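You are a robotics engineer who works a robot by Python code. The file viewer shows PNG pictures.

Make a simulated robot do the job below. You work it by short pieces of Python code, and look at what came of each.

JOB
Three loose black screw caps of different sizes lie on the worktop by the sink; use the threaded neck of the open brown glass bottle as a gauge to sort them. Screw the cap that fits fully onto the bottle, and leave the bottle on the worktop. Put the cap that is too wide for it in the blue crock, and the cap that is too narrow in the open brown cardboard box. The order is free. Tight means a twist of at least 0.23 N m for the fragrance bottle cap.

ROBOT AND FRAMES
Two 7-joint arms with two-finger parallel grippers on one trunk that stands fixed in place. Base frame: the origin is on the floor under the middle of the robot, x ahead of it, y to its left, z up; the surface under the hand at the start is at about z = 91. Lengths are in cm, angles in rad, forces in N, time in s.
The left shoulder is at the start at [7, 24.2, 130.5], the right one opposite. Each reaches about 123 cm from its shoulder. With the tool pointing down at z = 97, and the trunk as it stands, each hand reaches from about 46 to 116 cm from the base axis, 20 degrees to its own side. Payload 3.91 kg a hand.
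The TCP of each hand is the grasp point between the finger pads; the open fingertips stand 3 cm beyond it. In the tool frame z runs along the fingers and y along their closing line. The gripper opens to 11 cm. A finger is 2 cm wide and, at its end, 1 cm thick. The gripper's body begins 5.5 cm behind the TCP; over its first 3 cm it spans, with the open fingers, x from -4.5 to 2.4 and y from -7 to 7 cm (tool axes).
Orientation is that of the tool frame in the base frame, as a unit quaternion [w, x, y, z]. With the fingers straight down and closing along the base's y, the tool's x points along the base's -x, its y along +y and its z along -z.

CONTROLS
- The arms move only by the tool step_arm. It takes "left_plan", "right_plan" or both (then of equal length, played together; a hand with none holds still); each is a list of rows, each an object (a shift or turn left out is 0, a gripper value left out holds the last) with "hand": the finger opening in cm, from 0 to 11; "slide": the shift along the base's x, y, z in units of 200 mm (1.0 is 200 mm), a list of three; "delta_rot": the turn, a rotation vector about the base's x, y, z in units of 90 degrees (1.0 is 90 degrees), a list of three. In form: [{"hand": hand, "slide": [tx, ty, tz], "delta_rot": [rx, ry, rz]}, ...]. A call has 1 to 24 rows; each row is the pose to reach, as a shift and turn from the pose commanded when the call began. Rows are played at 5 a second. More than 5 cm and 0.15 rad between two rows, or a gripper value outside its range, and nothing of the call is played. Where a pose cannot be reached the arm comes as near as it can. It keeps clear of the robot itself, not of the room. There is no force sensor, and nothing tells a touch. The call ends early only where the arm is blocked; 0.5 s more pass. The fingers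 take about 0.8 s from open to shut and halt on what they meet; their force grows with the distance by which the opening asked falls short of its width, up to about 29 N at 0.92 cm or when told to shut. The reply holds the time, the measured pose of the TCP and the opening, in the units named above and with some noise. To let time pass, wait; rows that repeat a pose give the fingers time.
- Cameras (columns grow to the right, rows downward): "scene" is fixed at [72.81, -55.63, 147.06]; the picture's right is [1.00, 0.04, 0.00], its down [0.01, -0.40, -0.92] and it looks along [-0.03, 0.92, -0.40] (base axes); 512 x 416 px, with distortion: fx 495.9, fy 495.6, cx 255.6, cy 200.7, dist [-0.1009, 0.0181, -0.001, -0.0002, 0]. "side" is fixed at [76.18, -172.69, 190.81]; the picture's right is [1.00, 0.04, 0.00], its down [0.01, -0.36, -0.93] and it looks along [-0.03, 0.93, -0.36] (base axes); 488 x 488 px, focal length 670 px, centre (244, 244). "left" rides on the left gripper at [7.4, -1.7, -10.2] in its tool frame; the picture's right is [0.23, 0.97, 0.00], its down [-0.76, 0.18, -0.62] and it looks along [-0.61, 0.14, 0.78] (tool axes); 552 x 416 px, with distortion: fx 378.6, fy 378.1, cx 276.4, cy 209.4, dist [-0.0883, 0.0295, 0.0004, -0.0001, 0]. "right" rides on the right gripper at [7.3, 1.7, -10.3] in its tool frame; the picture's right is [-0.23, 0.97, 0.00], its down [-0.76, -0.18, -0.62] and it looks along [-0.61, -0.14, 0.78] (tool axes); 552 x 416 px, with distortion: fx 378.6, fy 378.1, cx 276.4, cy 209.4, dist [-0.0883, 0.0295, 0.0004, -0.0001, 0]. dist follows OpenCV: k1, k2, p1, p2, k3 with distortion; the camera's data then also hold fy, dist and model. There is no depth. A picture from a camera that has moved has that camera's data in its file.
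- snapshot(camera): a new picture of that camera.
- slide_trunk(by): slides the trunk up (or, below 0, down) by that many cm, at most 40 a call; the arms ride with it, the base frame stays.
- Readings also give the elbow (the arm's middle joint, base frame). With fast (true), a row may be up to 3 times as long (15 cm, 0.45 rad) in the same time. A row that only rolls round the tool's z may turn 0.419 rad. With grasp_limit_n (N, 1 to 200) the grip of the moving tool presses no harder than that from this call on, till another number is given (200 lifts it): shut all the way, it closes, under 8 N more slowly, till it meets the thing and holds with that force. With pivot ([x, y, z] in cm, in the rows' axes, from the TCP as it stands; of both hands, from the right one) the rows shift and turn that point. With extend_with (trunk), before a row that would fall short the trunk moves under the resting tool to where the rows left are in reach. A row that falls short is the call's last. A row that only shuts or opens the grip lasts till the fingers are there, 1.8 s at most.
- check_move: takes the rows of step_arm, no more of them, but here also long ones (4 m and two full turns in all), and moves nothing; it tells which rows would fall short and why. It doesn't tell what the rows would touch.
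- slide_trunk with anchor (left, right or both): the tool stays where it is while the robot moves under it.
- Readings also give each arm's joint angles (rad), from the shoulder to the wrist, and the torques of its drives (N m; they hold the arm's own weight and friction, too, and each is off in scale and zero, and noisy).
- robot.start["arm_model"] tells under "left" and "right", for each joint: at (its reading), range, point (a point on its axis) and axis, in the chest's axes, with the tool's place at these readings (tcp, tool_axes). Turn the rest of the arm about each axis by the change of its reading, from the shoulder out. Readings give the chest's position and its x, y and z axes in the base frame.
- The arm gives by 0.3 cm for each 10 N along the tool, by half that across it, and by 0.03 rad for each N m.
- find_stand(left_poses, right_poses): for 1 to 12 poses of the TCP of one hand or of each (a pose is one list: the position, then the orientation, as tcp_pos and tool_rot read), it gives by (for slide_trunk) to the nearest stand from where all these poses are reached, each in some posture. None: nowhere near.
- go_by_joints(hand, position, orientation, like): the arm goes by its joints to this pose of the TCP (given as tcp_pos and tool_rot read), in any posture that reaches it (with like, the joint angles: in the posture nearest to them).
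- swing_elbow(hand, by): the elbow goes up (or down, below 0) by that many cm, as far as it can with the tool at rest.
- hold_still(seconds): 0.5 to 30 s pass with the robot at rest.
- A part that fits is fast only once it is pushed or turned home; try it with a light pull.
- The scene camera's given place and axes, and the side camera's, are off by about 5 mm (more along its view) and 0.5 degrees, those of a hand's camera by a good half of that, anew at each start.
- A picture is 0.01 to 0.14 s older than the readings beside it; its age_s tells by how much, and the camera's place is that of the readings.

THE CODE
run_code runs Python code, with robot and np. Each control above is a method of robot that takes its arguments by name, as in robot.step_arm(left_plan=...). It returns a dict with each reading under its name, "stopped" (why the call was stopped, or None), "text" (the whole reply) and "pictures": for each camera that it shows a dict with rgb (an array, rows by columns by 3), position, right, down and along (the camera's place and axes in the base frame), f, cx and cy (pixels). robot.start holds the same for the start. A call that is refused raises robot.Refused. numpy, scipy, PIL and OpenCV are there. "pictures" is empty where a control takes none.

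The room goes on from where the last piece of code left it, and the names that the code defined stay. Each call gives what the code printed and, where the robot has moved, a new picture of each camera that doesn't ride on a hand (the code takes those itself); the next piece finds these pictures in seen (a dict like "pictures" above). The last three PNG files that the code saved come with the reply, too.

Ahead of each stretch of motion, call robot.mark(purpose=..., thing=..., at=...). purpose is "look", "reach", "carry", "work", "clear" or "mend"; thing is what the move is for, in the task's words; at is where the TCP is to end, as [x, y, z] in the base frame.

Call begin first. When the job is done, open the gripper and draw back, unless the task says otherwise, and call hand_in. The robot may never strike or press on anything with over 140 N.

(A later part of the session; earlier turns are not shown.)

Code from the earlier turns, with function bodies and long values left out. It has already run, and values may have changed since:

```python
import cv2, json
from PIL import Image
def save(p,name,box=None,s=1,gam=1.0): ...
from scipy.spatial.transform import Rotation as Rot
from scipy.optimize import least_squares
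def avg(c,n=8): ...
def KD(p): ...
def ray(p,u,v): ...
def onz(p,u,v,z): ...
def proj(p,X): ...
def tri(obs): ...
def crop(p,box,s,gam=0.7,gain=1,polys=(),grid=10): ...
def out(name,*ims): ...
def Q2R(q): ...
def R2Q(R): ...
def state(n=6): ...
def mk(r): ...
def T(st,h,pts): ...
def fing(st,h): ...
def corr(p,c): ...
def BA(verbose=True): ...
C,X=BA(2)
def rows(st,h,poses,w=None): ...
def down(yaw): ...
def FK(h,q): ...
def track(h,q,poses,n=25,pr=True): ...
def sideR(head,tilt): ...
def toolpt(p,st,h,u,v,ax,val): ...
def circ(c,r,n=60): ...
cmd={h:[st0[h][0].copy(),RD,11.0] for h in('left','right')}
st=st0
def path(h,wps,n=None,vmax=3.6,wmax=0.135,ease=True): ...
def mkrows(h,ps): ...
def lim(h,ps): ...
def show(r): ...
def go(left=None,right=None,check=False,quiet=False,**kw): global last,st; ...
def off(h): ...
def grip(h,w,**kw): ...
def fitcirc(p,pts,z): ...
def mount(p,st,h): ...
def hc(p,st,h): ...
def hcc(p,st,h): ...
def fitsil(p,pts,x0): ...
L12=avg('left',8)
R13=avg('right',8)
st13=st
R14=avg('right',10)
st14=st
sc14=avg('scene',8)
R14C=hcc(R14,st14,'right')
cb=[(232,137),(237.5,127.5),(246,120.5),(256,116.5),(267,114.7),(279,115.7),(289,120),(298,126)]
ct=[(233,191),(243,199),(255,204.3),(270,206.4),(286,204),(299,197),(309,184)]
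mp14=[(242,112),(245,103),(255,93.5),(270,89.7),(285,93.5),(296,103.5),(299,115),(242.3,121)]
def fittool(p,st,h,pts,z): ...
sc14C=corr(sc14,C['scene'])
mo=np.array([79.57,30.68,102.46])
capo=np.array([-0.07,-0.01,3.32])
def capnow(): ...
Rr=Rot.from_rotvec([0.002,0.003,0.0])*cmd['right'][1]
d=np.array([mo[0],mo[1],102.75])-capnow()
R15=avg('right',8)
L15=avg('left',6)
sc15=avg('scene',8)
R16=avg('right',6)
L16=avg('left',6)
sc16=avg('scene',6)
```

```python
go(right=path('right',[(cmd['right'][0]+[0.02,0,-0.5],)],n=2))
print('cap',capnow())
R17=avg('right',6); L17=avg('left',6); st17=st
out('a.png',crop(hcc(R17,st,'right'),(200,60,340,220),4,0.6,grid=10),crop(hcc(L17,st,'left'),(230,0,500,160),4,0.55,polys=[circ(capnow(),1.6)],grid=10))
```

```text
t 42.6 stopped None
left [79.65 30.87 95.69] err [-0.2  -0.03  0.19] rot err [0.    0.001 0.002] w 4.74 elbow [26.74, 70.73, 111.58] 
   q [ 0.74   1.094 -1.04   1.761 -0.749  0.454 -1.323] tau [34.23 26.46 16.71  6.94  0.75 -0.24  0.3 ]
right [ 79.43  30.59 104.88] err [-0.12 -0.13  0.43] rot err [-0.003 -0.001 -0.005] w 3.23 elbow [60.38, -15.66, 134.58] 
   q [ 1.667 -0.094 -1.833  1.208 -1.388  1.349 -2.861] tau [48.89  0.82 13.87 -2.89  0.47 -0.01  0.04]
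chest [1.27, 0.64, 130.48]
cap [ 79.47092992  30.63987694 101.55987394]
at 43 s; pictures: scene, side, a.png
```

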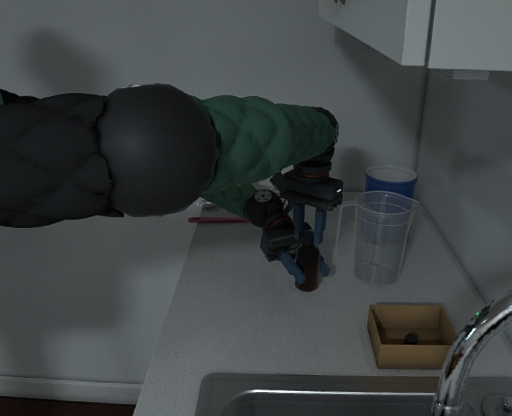

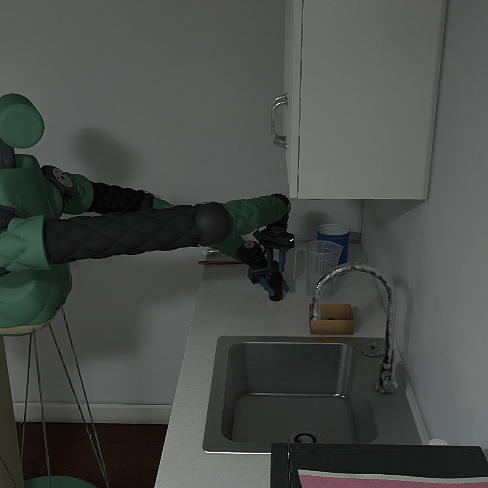

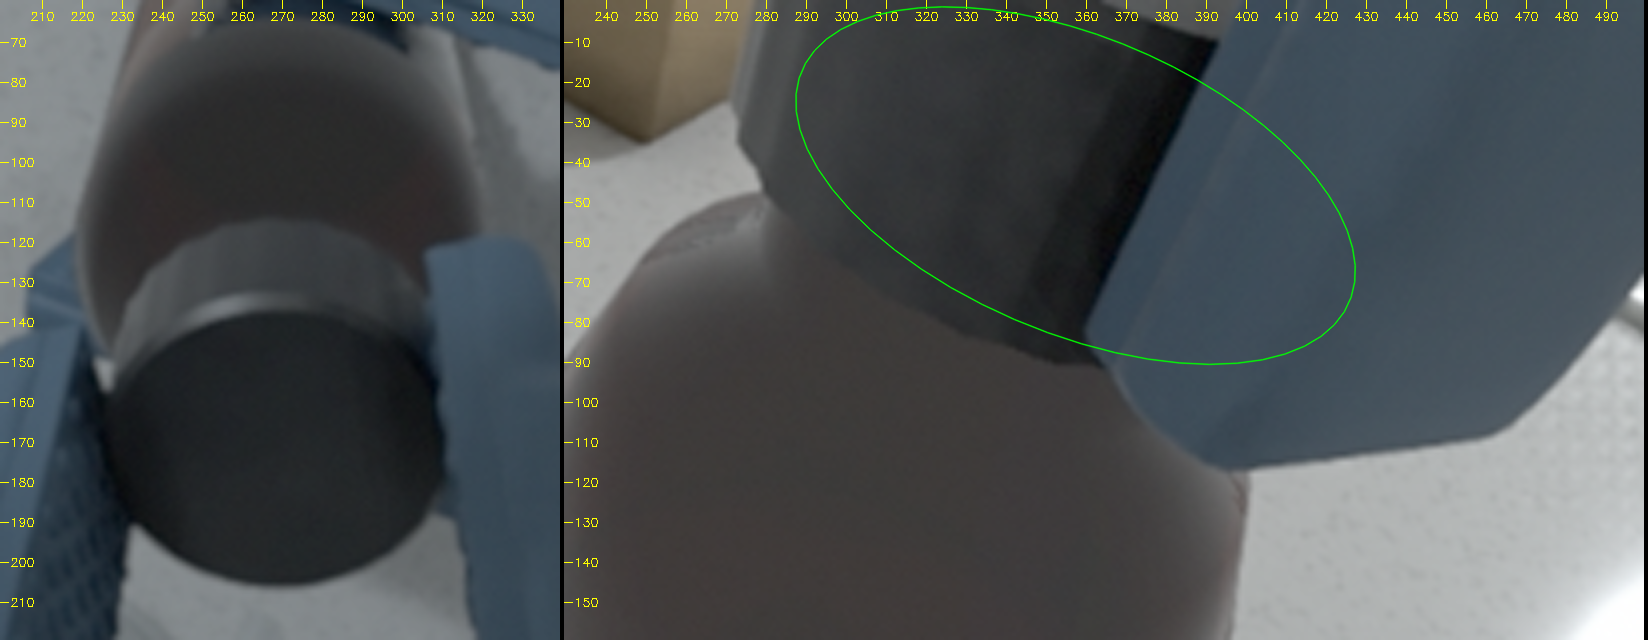

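```python
turned=0.0
def turnrows(deg,dz,step=15,dxy=(0,0)):
    p0,Ra,w=cmd['right']; n=int(np.ceil(abs(deg)/step)); o=[]
    c=p0+Ra.apply([capo[0],capo[1],0])
    for s in np.arange(1,n+1)/n:
        R=Ra*Rot.from_rotvec([0,0,np.radians(deg*s)])
        o.append((c-R.apply([capo[0],capo[1],0])+np.array([dxy[0],dxy[1],dz])*s,R,w))
    return o
full=turnrows(325,-0.2,15)
print(robot.check_move(right_plan=mkrows('right',full[:11]))['text'])
def mkrows(h,ps):
    p0,R0_,_=cmd[h]; o=[]; prev=np.zeros(3)
    for p,R,w in ps:
        rv=(R*R0_.inv()).as_rotvec(); a=np.linalg.norm(rv)
        if a>1e-6:
            alt=rv-rv/a*2*np.pi
            if np.linalg.norm(alt-prev)<np.linalg.norm(rv-prev): rv=alt
        prev=rv
        o.append({'slide':((p-p0)/20).tolist(),'delta_rot':(rv/(np.pi/2)).tolist(),'hand':float(w)})
    return o
print(robot.check_move(right_plan=mkrows('right',full))['text'])
robot.mark(purpose='work',thing='screw the fitting cap onto the bottle',at=[79.55,30.68,104.5])
try:
    go(right=turnrows(180,0.0,15,(0.04,0.03))); turned+=180
except robot.Refused as e: print('refused',e)
print('cap',capnow(),last['text'].split('\n')[-5:])
R18=avg('right',4); L18=avg('left',4); st18=st
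out('a.png',crop(hcc(R18,st,'right'),(200,60,340,220),4,0.6,grid=10),crop(hcc(L18,st,'left'),(190,0,460,280),3,0.55,grid=20))
```

```text
every row is in reach
every row is in reach
t 45.5 stopped None
left [79.63 30.83 95.69] err [-0.22 -0.07  0.19] rot err [-0.001 -0.001  0.002] w 4.74 elbow [27.11, 70.73, 111.65] 
   q [ 0.73   1.089 -1.035  1.756 -0.744  0.456 -1.337] tau [34.18 27.5  17.39  5.55  0.78 -0.5   0.32]
right [ 79.65  30.86 104.57] err [-0.03  0.    0.12] rot err [-0.    -0.007  0.002] w 3.23 elbow [59.29, -12.96, 140.52] 
   q [ 1.78  -0.145 -2.019  1.201 -1.196  1.206  0.236] tau [49.2   4.81 12.63 -4.54  0.61  0.59  0.05]
chest [1.18, 0.68, 131.0]
cap [ 79.61527663  30.8129866  101.24976145] ['right_elbow: [59.29, -12.96, 140.52]', "right joints allow a turn about the tool's z of: [2.967, -3.142]", 'trunk travel left (down, up): [-75.4, 18.6]', 'chest position: [1.18, 0.68, 131.0]', 'chest axes: [[1.0, -0.0001, -0.0095], [0.0001, 1.0, -0.0054], [0.0095, 0.0054, 0.9999]]']
at 45 s; pictures: scene, side, a.png
```

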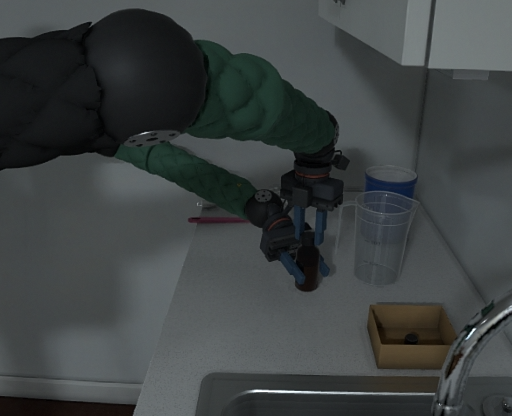

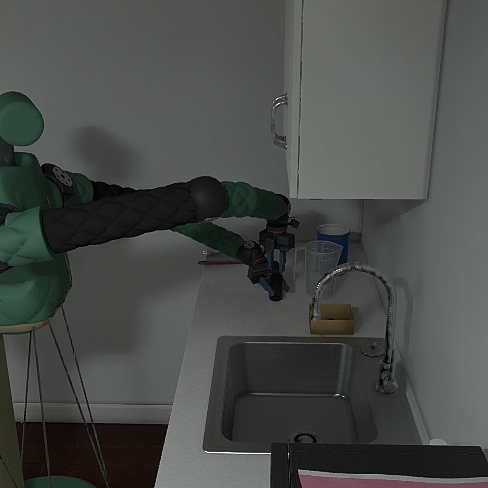

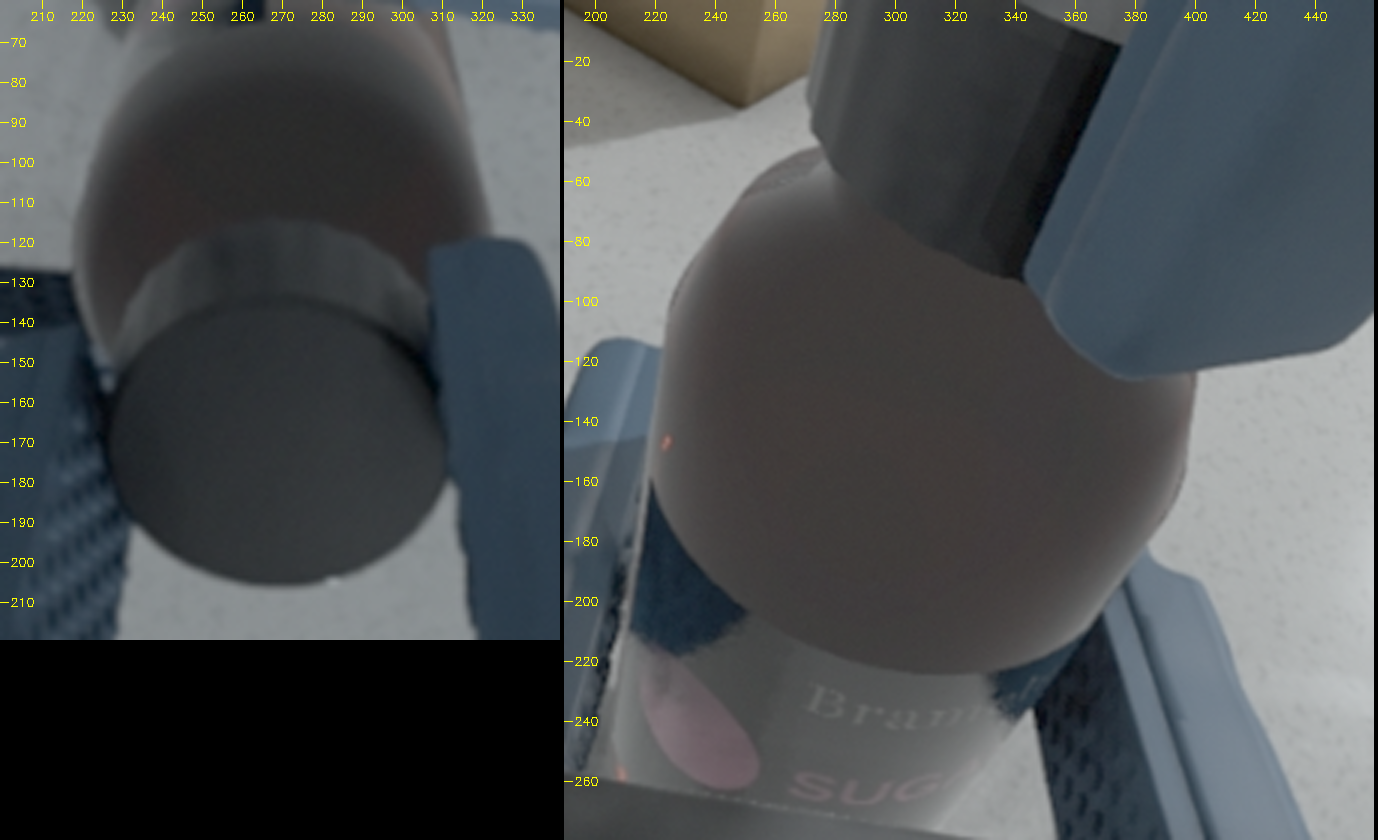

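```python
def rep():
    print('turned',turned,'z',st['right'][0][2],'zerr',off('right').round(2),'roll err',(st['right'][1]*cmd['right'][1].inv()).as_rotvec().round(3),'q7',st['right_q'][6],'tauR',st['right_tau'],'tauL',st['left_tau'][3:],'w',st['right'][2])
go(right=turnrows(90,-0.05,15),quiet=True); turned+=90; rep()
R19=avg('right',4); L19=avg('left',4); st19=st
out('a.png',crop(hcc(R19,st,'right'),(200,60,340,220),4,0.6,grid=10),crop(hcc(L19,st,'left'),(190,0,460,280),3,0.55,grid=20))
print(last['text'].split('\n')[-5:])
```

```text
turned 270.0 z 104.44 zerr [-0.03 -0.01  0.04] roll err [-0.    -0.004  0.002] q7 1.756 tauR [49.81  6.11 11.1  -6.78  0.45  0.59 -0.01] tauL [ 5.79  0.8  -0.68  0.4 ] w 3.23
['right_elbow: [58.19, -11.47, 143.94]', "right joints allow a turn about the tool's z of: [1.396, -4.712]", 'trunk travel left (down, up): [-75.4, 18.6]', 'chest position: [1.18, 0.73, 130.84]', 'chest axes: [[1.0, 0.0, -0.0092], [-0.0001, 1.0, -0.0055], [0.0092, 0.0055, 0.9999]]']
at 47 s; pictures: scene, side, a.png
```

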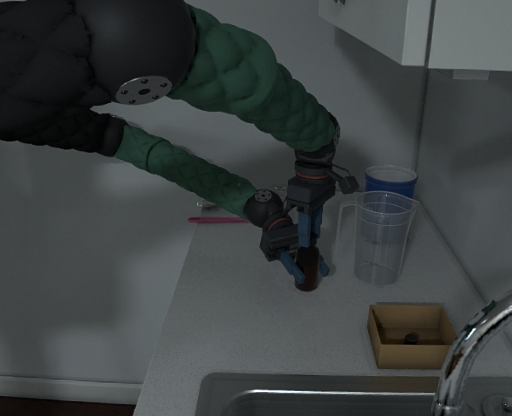

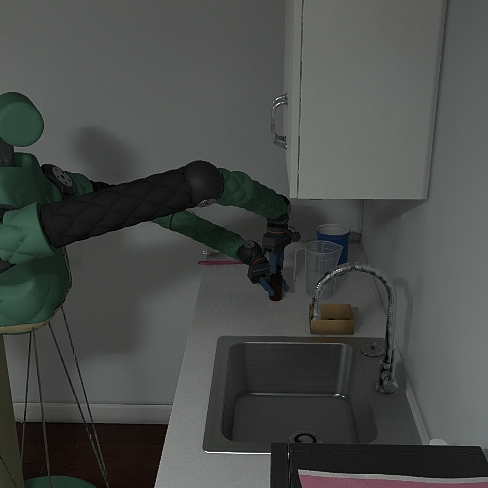

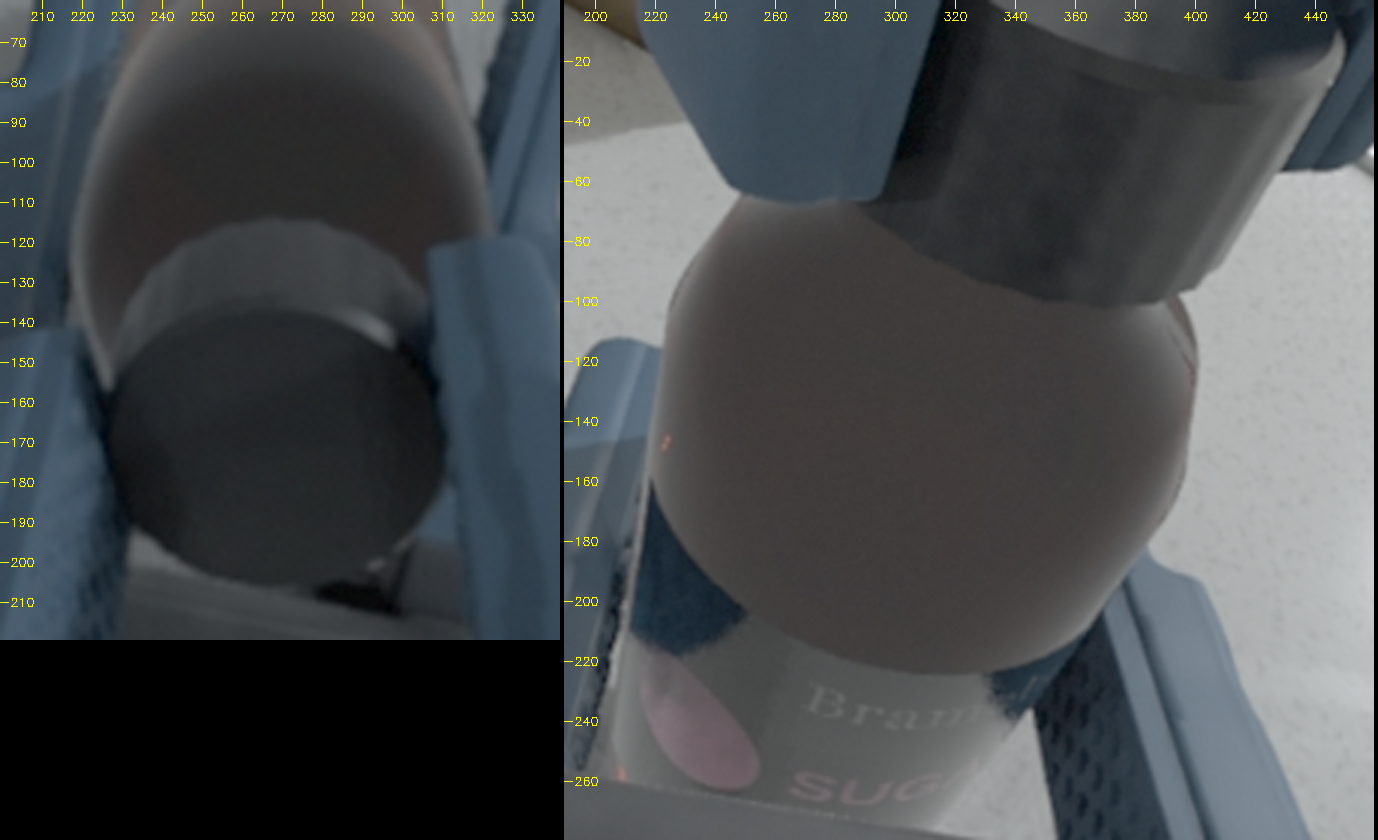

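```python
for k in range(2):
    go(right=turnrows(36,-0.02,12),quiet=True); turned+=36; rep()
    if last['stopped'] or abs(st['right_tau'][6]-0.04)>0.2: break
R20=avg('right',4); L20=avg('left',4); st20=st
out('a.png',crop(hcc(R20,st,'right'),(200,60,340,220),4,0.6,grid=10),crop(hcc(L20,st,'left'),(190,0,460,280),3,0.55,grid=20))
print(last['text'].split('\n')[-5:])
```

```text
turned 306.0 z 104.52 zerr [-0.04  0.    0.14] roll err [ 0.006 -0.006  0.001] q7 2.405 tauR [49.31  4.44 11.18 -6.21  0.32  0.63  0.16] tauL [ 7.03  1.03 -0.52  0.36] w 3.23
turned 342.0 z 104.54 zerr [-0.03 -0.12  0.18] roll err [ 0.    -0.006  0.005] q7 3.004 tauR [49.76  6.46 11.8  -7.04  0.68  0.12  0.35] tauL [ 7.53  0.69 -0.35  0.47] w 3.23
['right_elbow: [57.74, -10.92, 144.85]', "right joints allow a turn about the tool's z of: [0.0, -5.934]", 'trunk travel left (down, up): [-75.4, 18.6]', 'chest position: [1.21, 0.73, 131.16]', 'chest axes: [[1.0, -0.0001, -0.0094], [0.0001, 1.0, -0.0055], [0.0094, 0.0055, 0.9999]]']
at 49 s; pictures: scene, side, a.png
```

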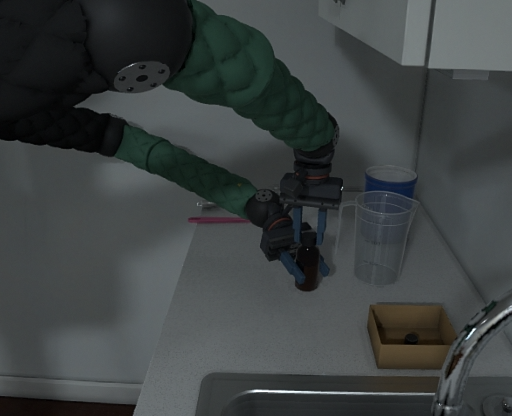

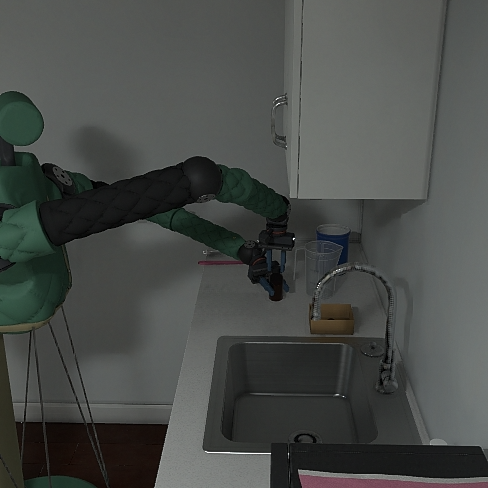

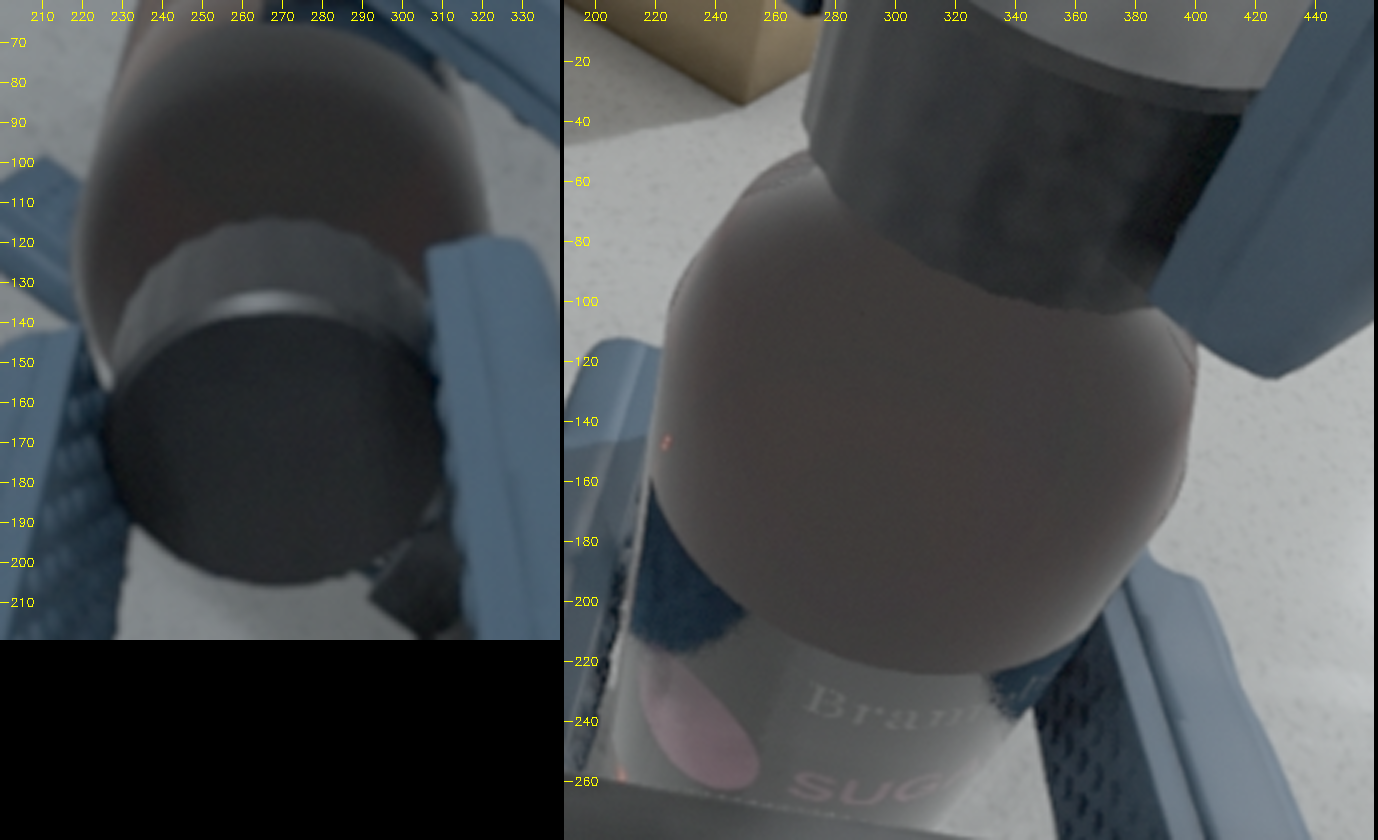

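```python
def enh(p,box,s):
    im=p['rgb'][box[1]:box[3],box[0]:box[2]].mean(2); lo,hi=np.percentile(im,[2,90]); im=np.clip((im-lo)/(hi-lo),0,1)*255
    return cv2.cvtColor(cv2.resize(im.astype(np.uint8),None,fx=s,fy=s,interpolation=cv2.INTER_CUBIC),cv2.COLOR_GRAY2RGB)
R20=avg('right',16); L20=avg('left',12)
bx=(228,108,310,145)
ims=[enh(p,bx,9) for p in(R13,R17,R18,R19,R20)]
Image.fromarray(np.hstack([np.vstack(ims[:3]),np.vstack(ims[3:]+[ims[0]*0])])).save('a.png')
for a,b in((L12,L18),(L18,L19),(L19,L20)):
    A_=a['rgb'][215:265,215:335].mean(2).astype(np.float32);B_=b['rgb'][215:265,215:335].mean(2).astype(np.float32)
    print('label shift',np.round(cv2.phaseCorrelate(A_,B_,cv2.createHanningWindow(A_.shape[::-1],cv2.CV_32F))[0],2))
for h in('left','right'): print(h,FK(h,st[h+'_q'])[3][:,2].round(2))
```

```text
label shift [-0.01 -0.13]
label shift [-0.09  0.04]
label shift [ 0.01 -0.01]
left [ 0.    0.67  0.35 -0.91  0.16 -0.93  0.29]
right [ 0.   -0.95  0.29  0.75 -0.45 -0.01 -1.  ]
at 49 s; pictures: a.png
```

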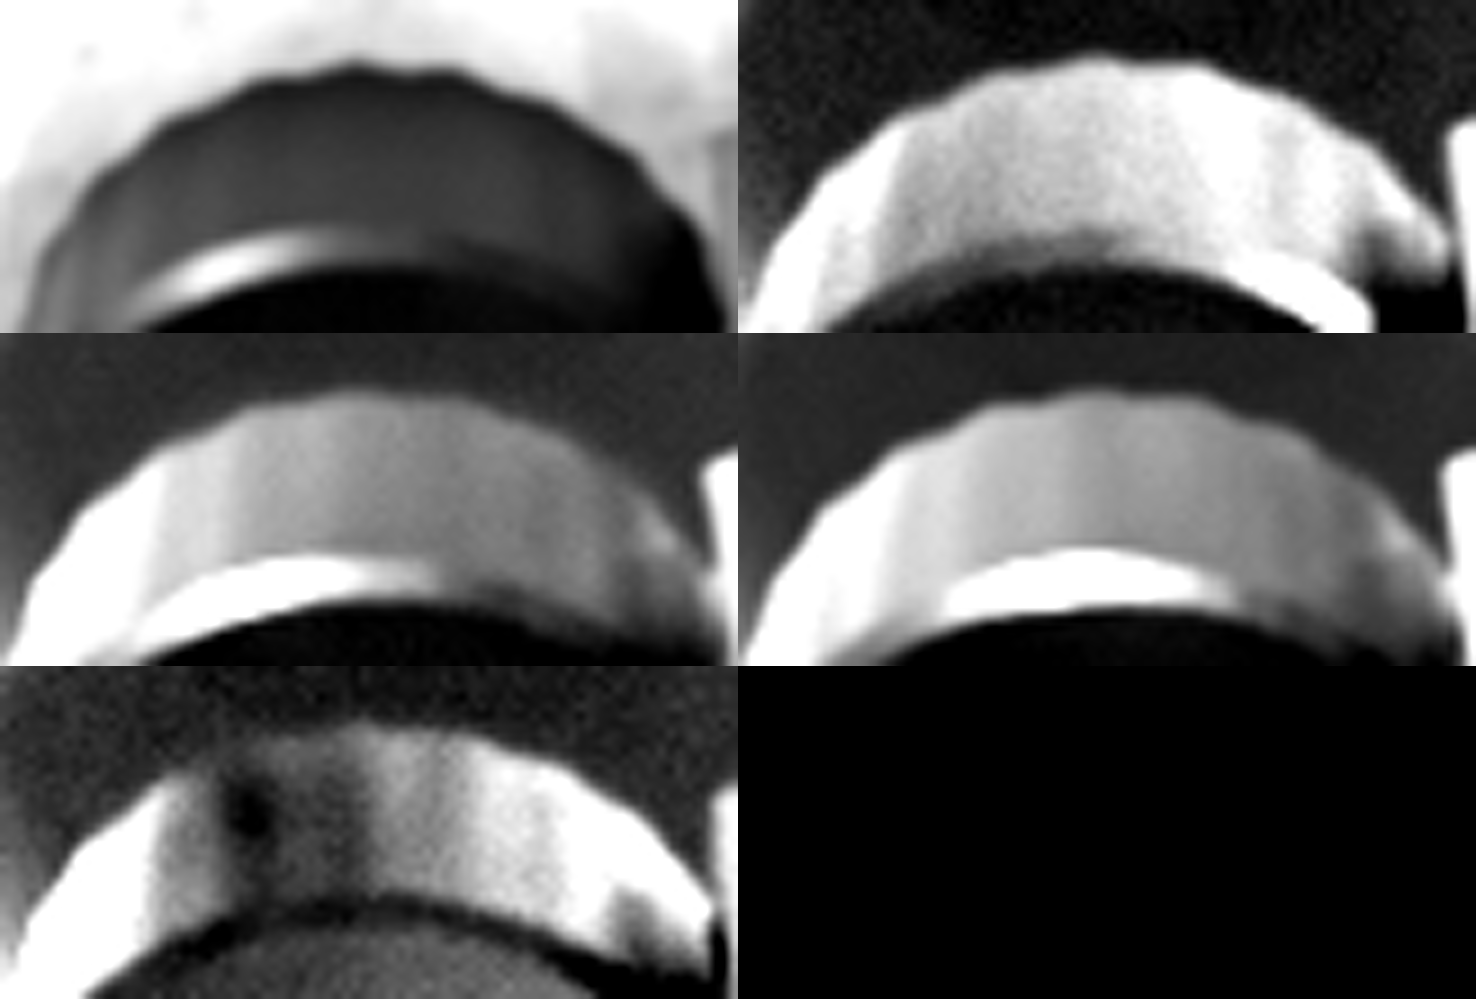

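```python
p0,Ra,_=cmd['right']
cc=p0+Ra.apply([capo[0],capo[1],0])+[0,0,0.1]
ps=[(p0+[0,0,0.05],Ra,3.9),(p0+[0,0,0.1],Ra,4.6)]
for k in range(1,9):
    R=Ra*Rot.from_rotvec([0,0,-np.radians(22.5*k)]); ps.append((p0+[0,0,0.1]+(cc-p0-[0,0,0.1])*k/8,R,4.6))
go(right=ps,quiet=True); rep()
R21=avg('right',8); L21=avg('left',8); st21=st
out('a.png',crop(hcc(R21,st,'right'),(200,90,340,230),5,0.6,grid=10,polys=[circ(T(st,'right',[0,0,1.72]),1.62)]),crop(hcc(L21,st,'left'),(190,0,460,280),3,0.55,grid=20))
```

```text
turned 342.0 z 104.58 zerr [-0.05 -0.14  0.12] roll err [-0.002 -0.     0.001] q7 -0.051 tauR [54.63  4.09 15.74 -3.68  0.28 -0.22  0.12] tauL [ 7.35  0.68 -0.03  0.08] w 4.62
at 52 s; pictures: scene, side, a.png
```

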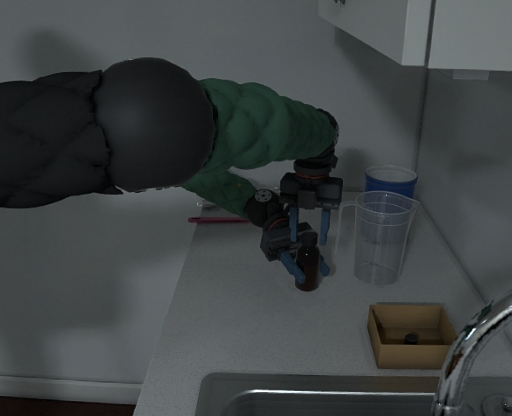

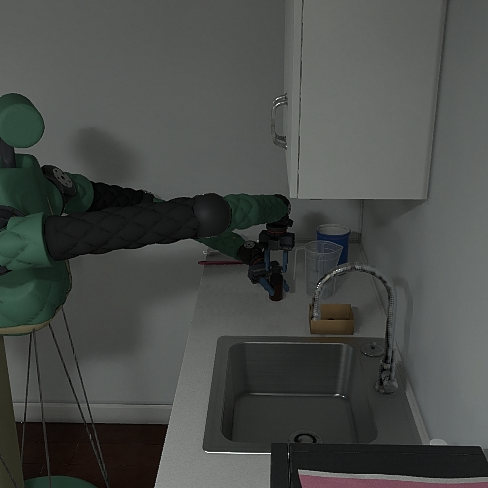

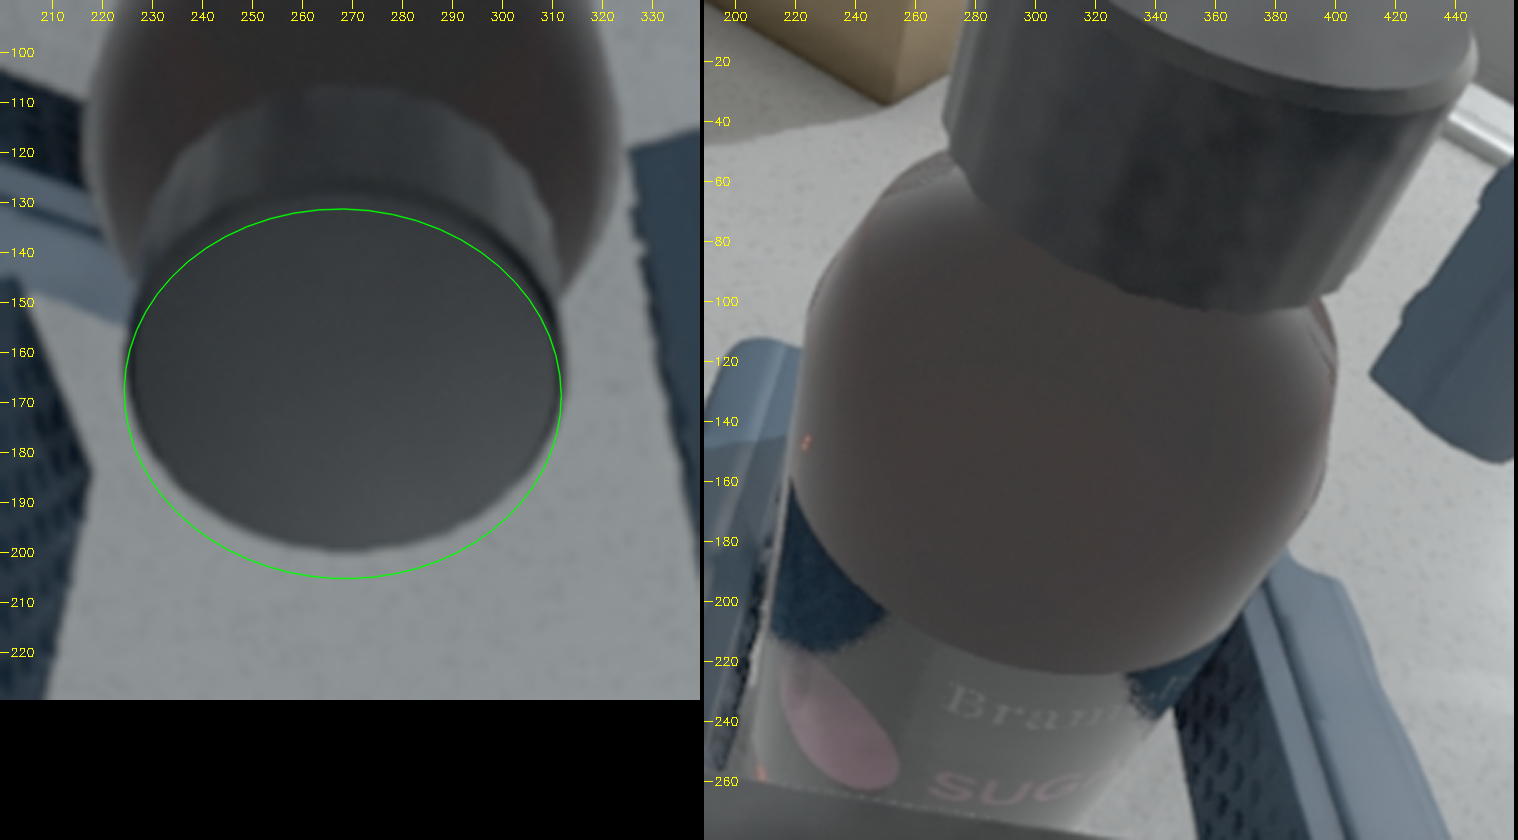

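```python
p0,Ra,_=cmd['right']
p1=p0+Ra.apply([0.12,0.02,0.08])
go(right=[(p1,Ra,0)],quiet=True,grasp_limit_n=18); rep()
capo=np.array([0,0,3.32]); R22=avg('right',8); hist=[]
for k in range(5):
    go(right=turnrows(30,-0.025,10),quiet=True); turned+=30; rep()
    hist.append((avg('right',6),avg('left',4),st))
    if last['stopped'] or st['right_tau'][6]-0.05>0.2: break
R23,L23,st23=hist[-1]
out('a.png',crop(hcc(R23,st,'right'),(200,90,340,230),5,0.6,grid=10,polys=[circ(T(st,'right',[0,0,1.72]),1.62)]),crop(hcc(L23,st,'left'),(190,0,460,280),3,0.55,grid=20))
ims=[enh(p,(228,105,310,142),8) for p in [R22]+[h[0] for h in hist]]
Image.fromarray(np.vstack(ims)).save('b.png')
```

```text
turned 342.0 z 104.32 zerr [ 0.07 -0.12 -0.06] roll err [-0.006  0.002  0.002] q7 -0.054 tauR [55.35  3.56 16.11 -5.4   0.09 -0.2   0.12] tauL [6.85 0.85 0.14 0.31] w 3.27
turned 372.0 z 104.31 zerr [ 0.05 -0.13 -0.04] roll err [-0.001  0.004  0.009] q7 0.454 tauR [55.    4.   15.05 -5.1   0.26  0.14  0.47] tauL [ 6.5   0.84 -0.51  0.44] w 3.19
at 54 s; pictures: scene, side, a.png, b.png
```

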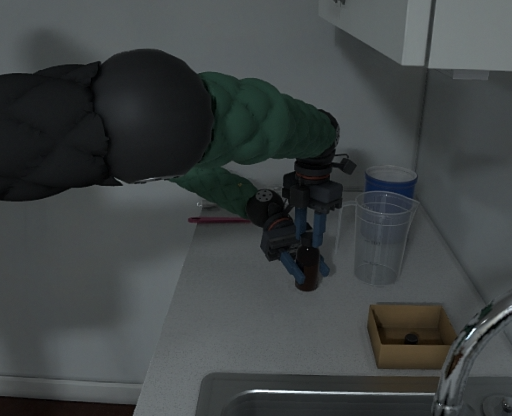

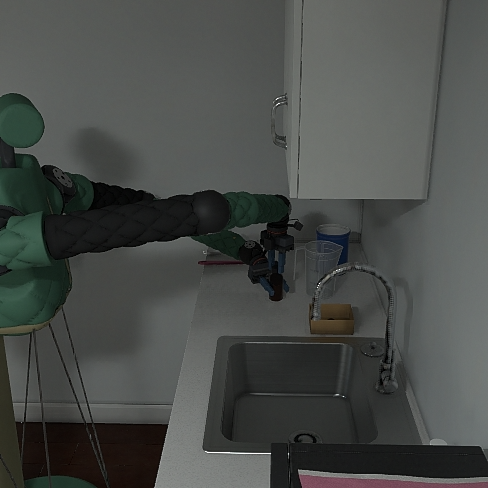

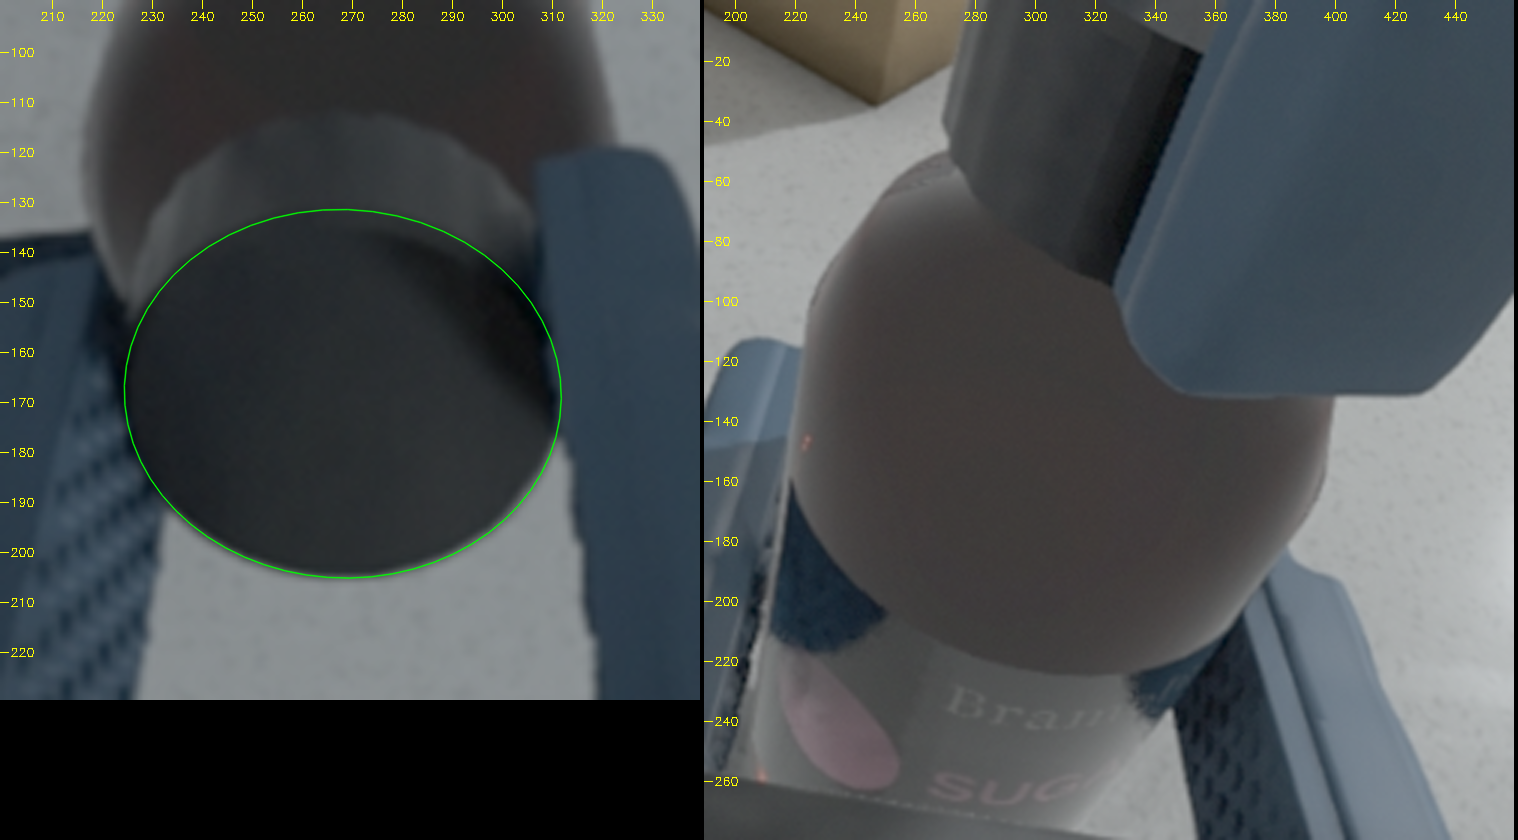

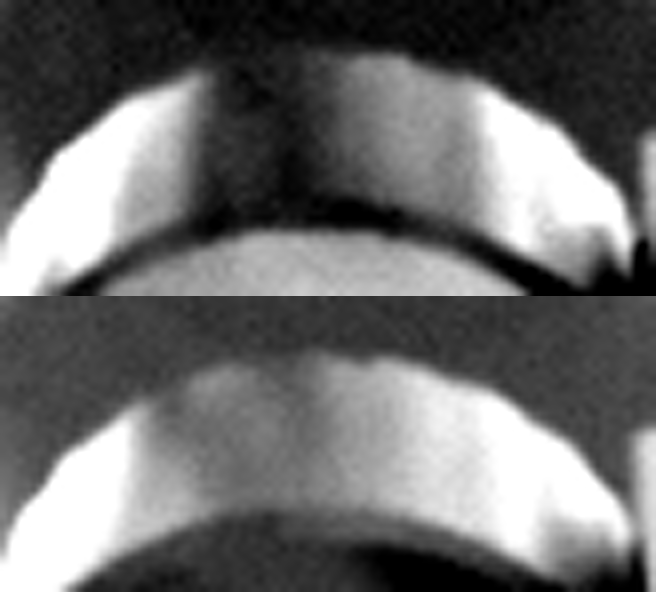

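```python
for i in range(2):
    r=robot.hold_still(seconds=0.5); st=mk(r); rep()
R24=avg('right',16); L24=avg('left',16)
ims=[enh(p,(265,0,345,110),7) for p in(L21,L24)]
out('a.png',*ims)
ims=[enh(p,(228,105,310,142),10) for p in (R22,R24)]
Image.fromarray(np.vstack(ims)).save('b.png')
for a,b in((L21,L24),):
    A_=a['rgb'][215:265,215:335].mean(2).astype(np.float32);B_=b['rgb'][215:265,215:335].mean(2).astype(np.float32)
    print('label shift',np.round(cv2.phaseCorrelate(A_,B_,cv2.createHanningWindow(A_.shape[::-1],cv2.CV_32F))[0],2))
```

```text
turned 372.0 z 104.31 zerr [ 0.04 -0.13 -0.04] roll err [-0.001  0.004  0.009] q7 0.454 tauR [54.72  4.01 14.5  -4.13  0.28  0.11  0.44] tauL [ 7.8   0.81 -0.57  0.41] w 3.2
turned 372.0 z 104.31 zerr [ 0.04 -0.13 -0.04] roll err [-0.001  0.004  0.009] q7 0.454 tauR [54.42  3.87 15.46 -4.36  0.5   0.2   0.26] tauL [ 6.03  0.99 -0.79  0.25] w 3.2
label shift [0.03 0.1 ]
at 55 s; pictures: scene, side, a.png, b.png
```

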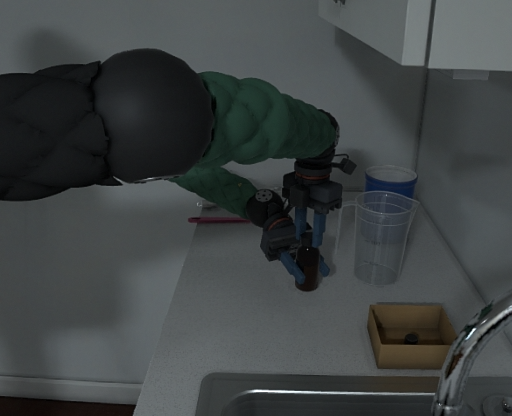

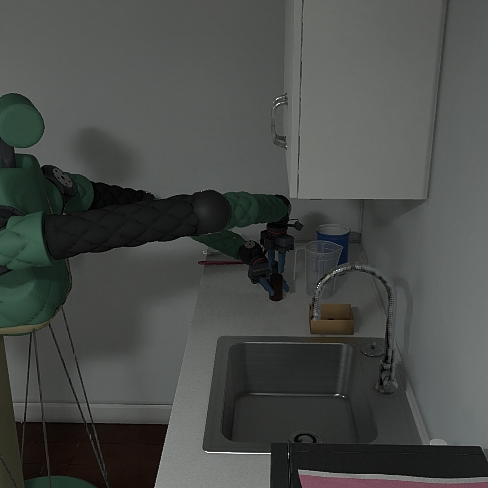

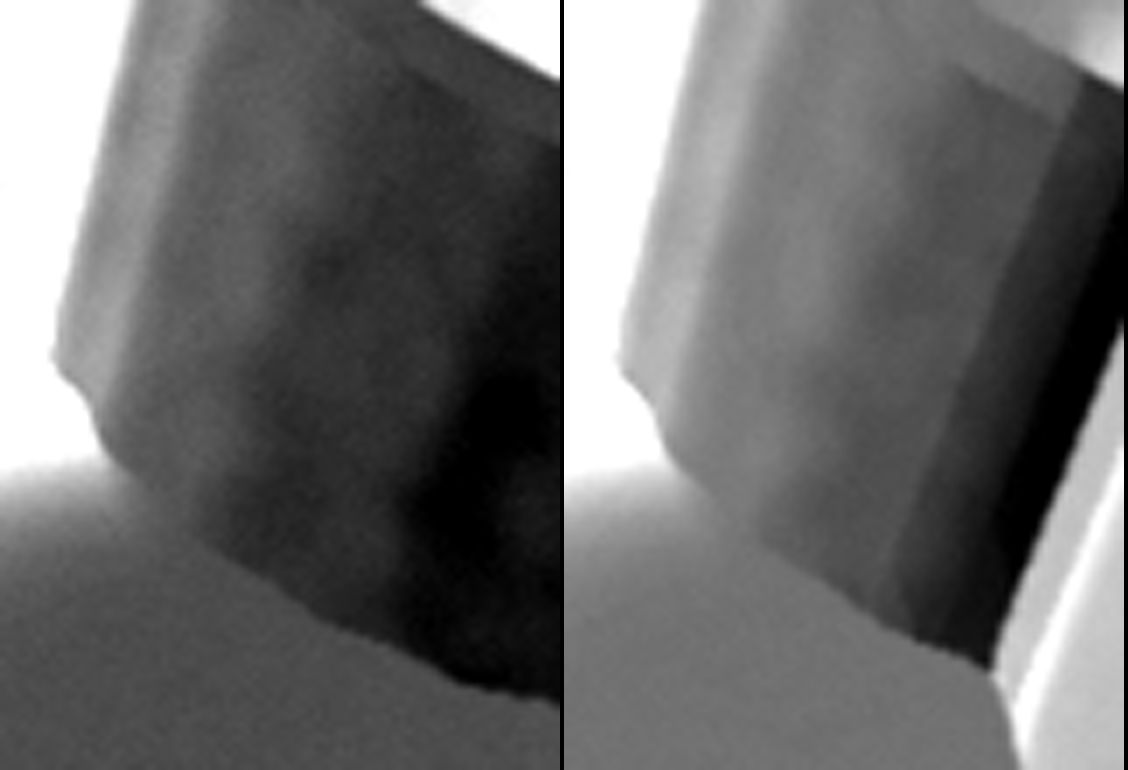

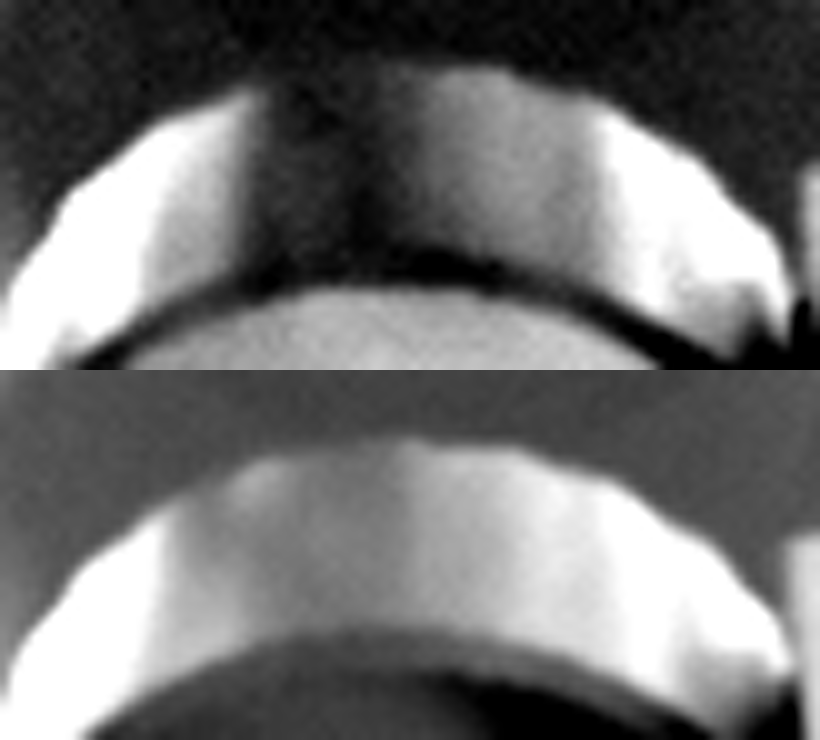

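```python
go(right=[tuple(cmd['right'])]*2+turnrows(21,0,7),quiet=True,grasp_limit_n=25); turned+=21; rep()
r=robot.hold_still(seconds=0.5); st=mk(r); rep()
R25=avg('right',10); L25=avg('left',16)
out('a.png',*[enh(p,(265,0,325,110),7) for p in(L21,L24,L25)])
out('b.png',crop(L25,(190,0,460,280),3,0.55,grid=20))
for a,b in((L24,L25),):
    A_=a['rgb'][215:265,215:335].mean(2).astype(np.float32);B_=b['rgb'][215:265,215:335].mean(2).astype(np.float32)
    print('label shift',np.round(cv2.phaseCorrelate(A_,B_,cv2.createHanningWindow(A_.shape[::-1],cv2.CV_32F))[0],2))
```

```text
turned 393.0 z 104.31 zerr [ 0.06 -0.09 -0.04] roll err [-0.002 -0.001  0.017] q7 0.81 tauR [54.16  2.96 15.54 -5.16  0.56  0.05  0.56] tauL [ 6.8   0.99 -0.76  0.39] w 3.19
turned 393.0 z 104.31 zerr [ 0.05 -0.09 -0.04] roll err [-0.002 -0.001  0.019] q7 0.81 tauR [54.97  3.17 14.97 -4.75  0.68  0.16  0.67] tauL [ 7.04  0.99 -1.01  0.43] w 3.17
label shift [ 0.11 -0.2 ]
at 57 s; pictures: scene, side, a.png, b.png
```

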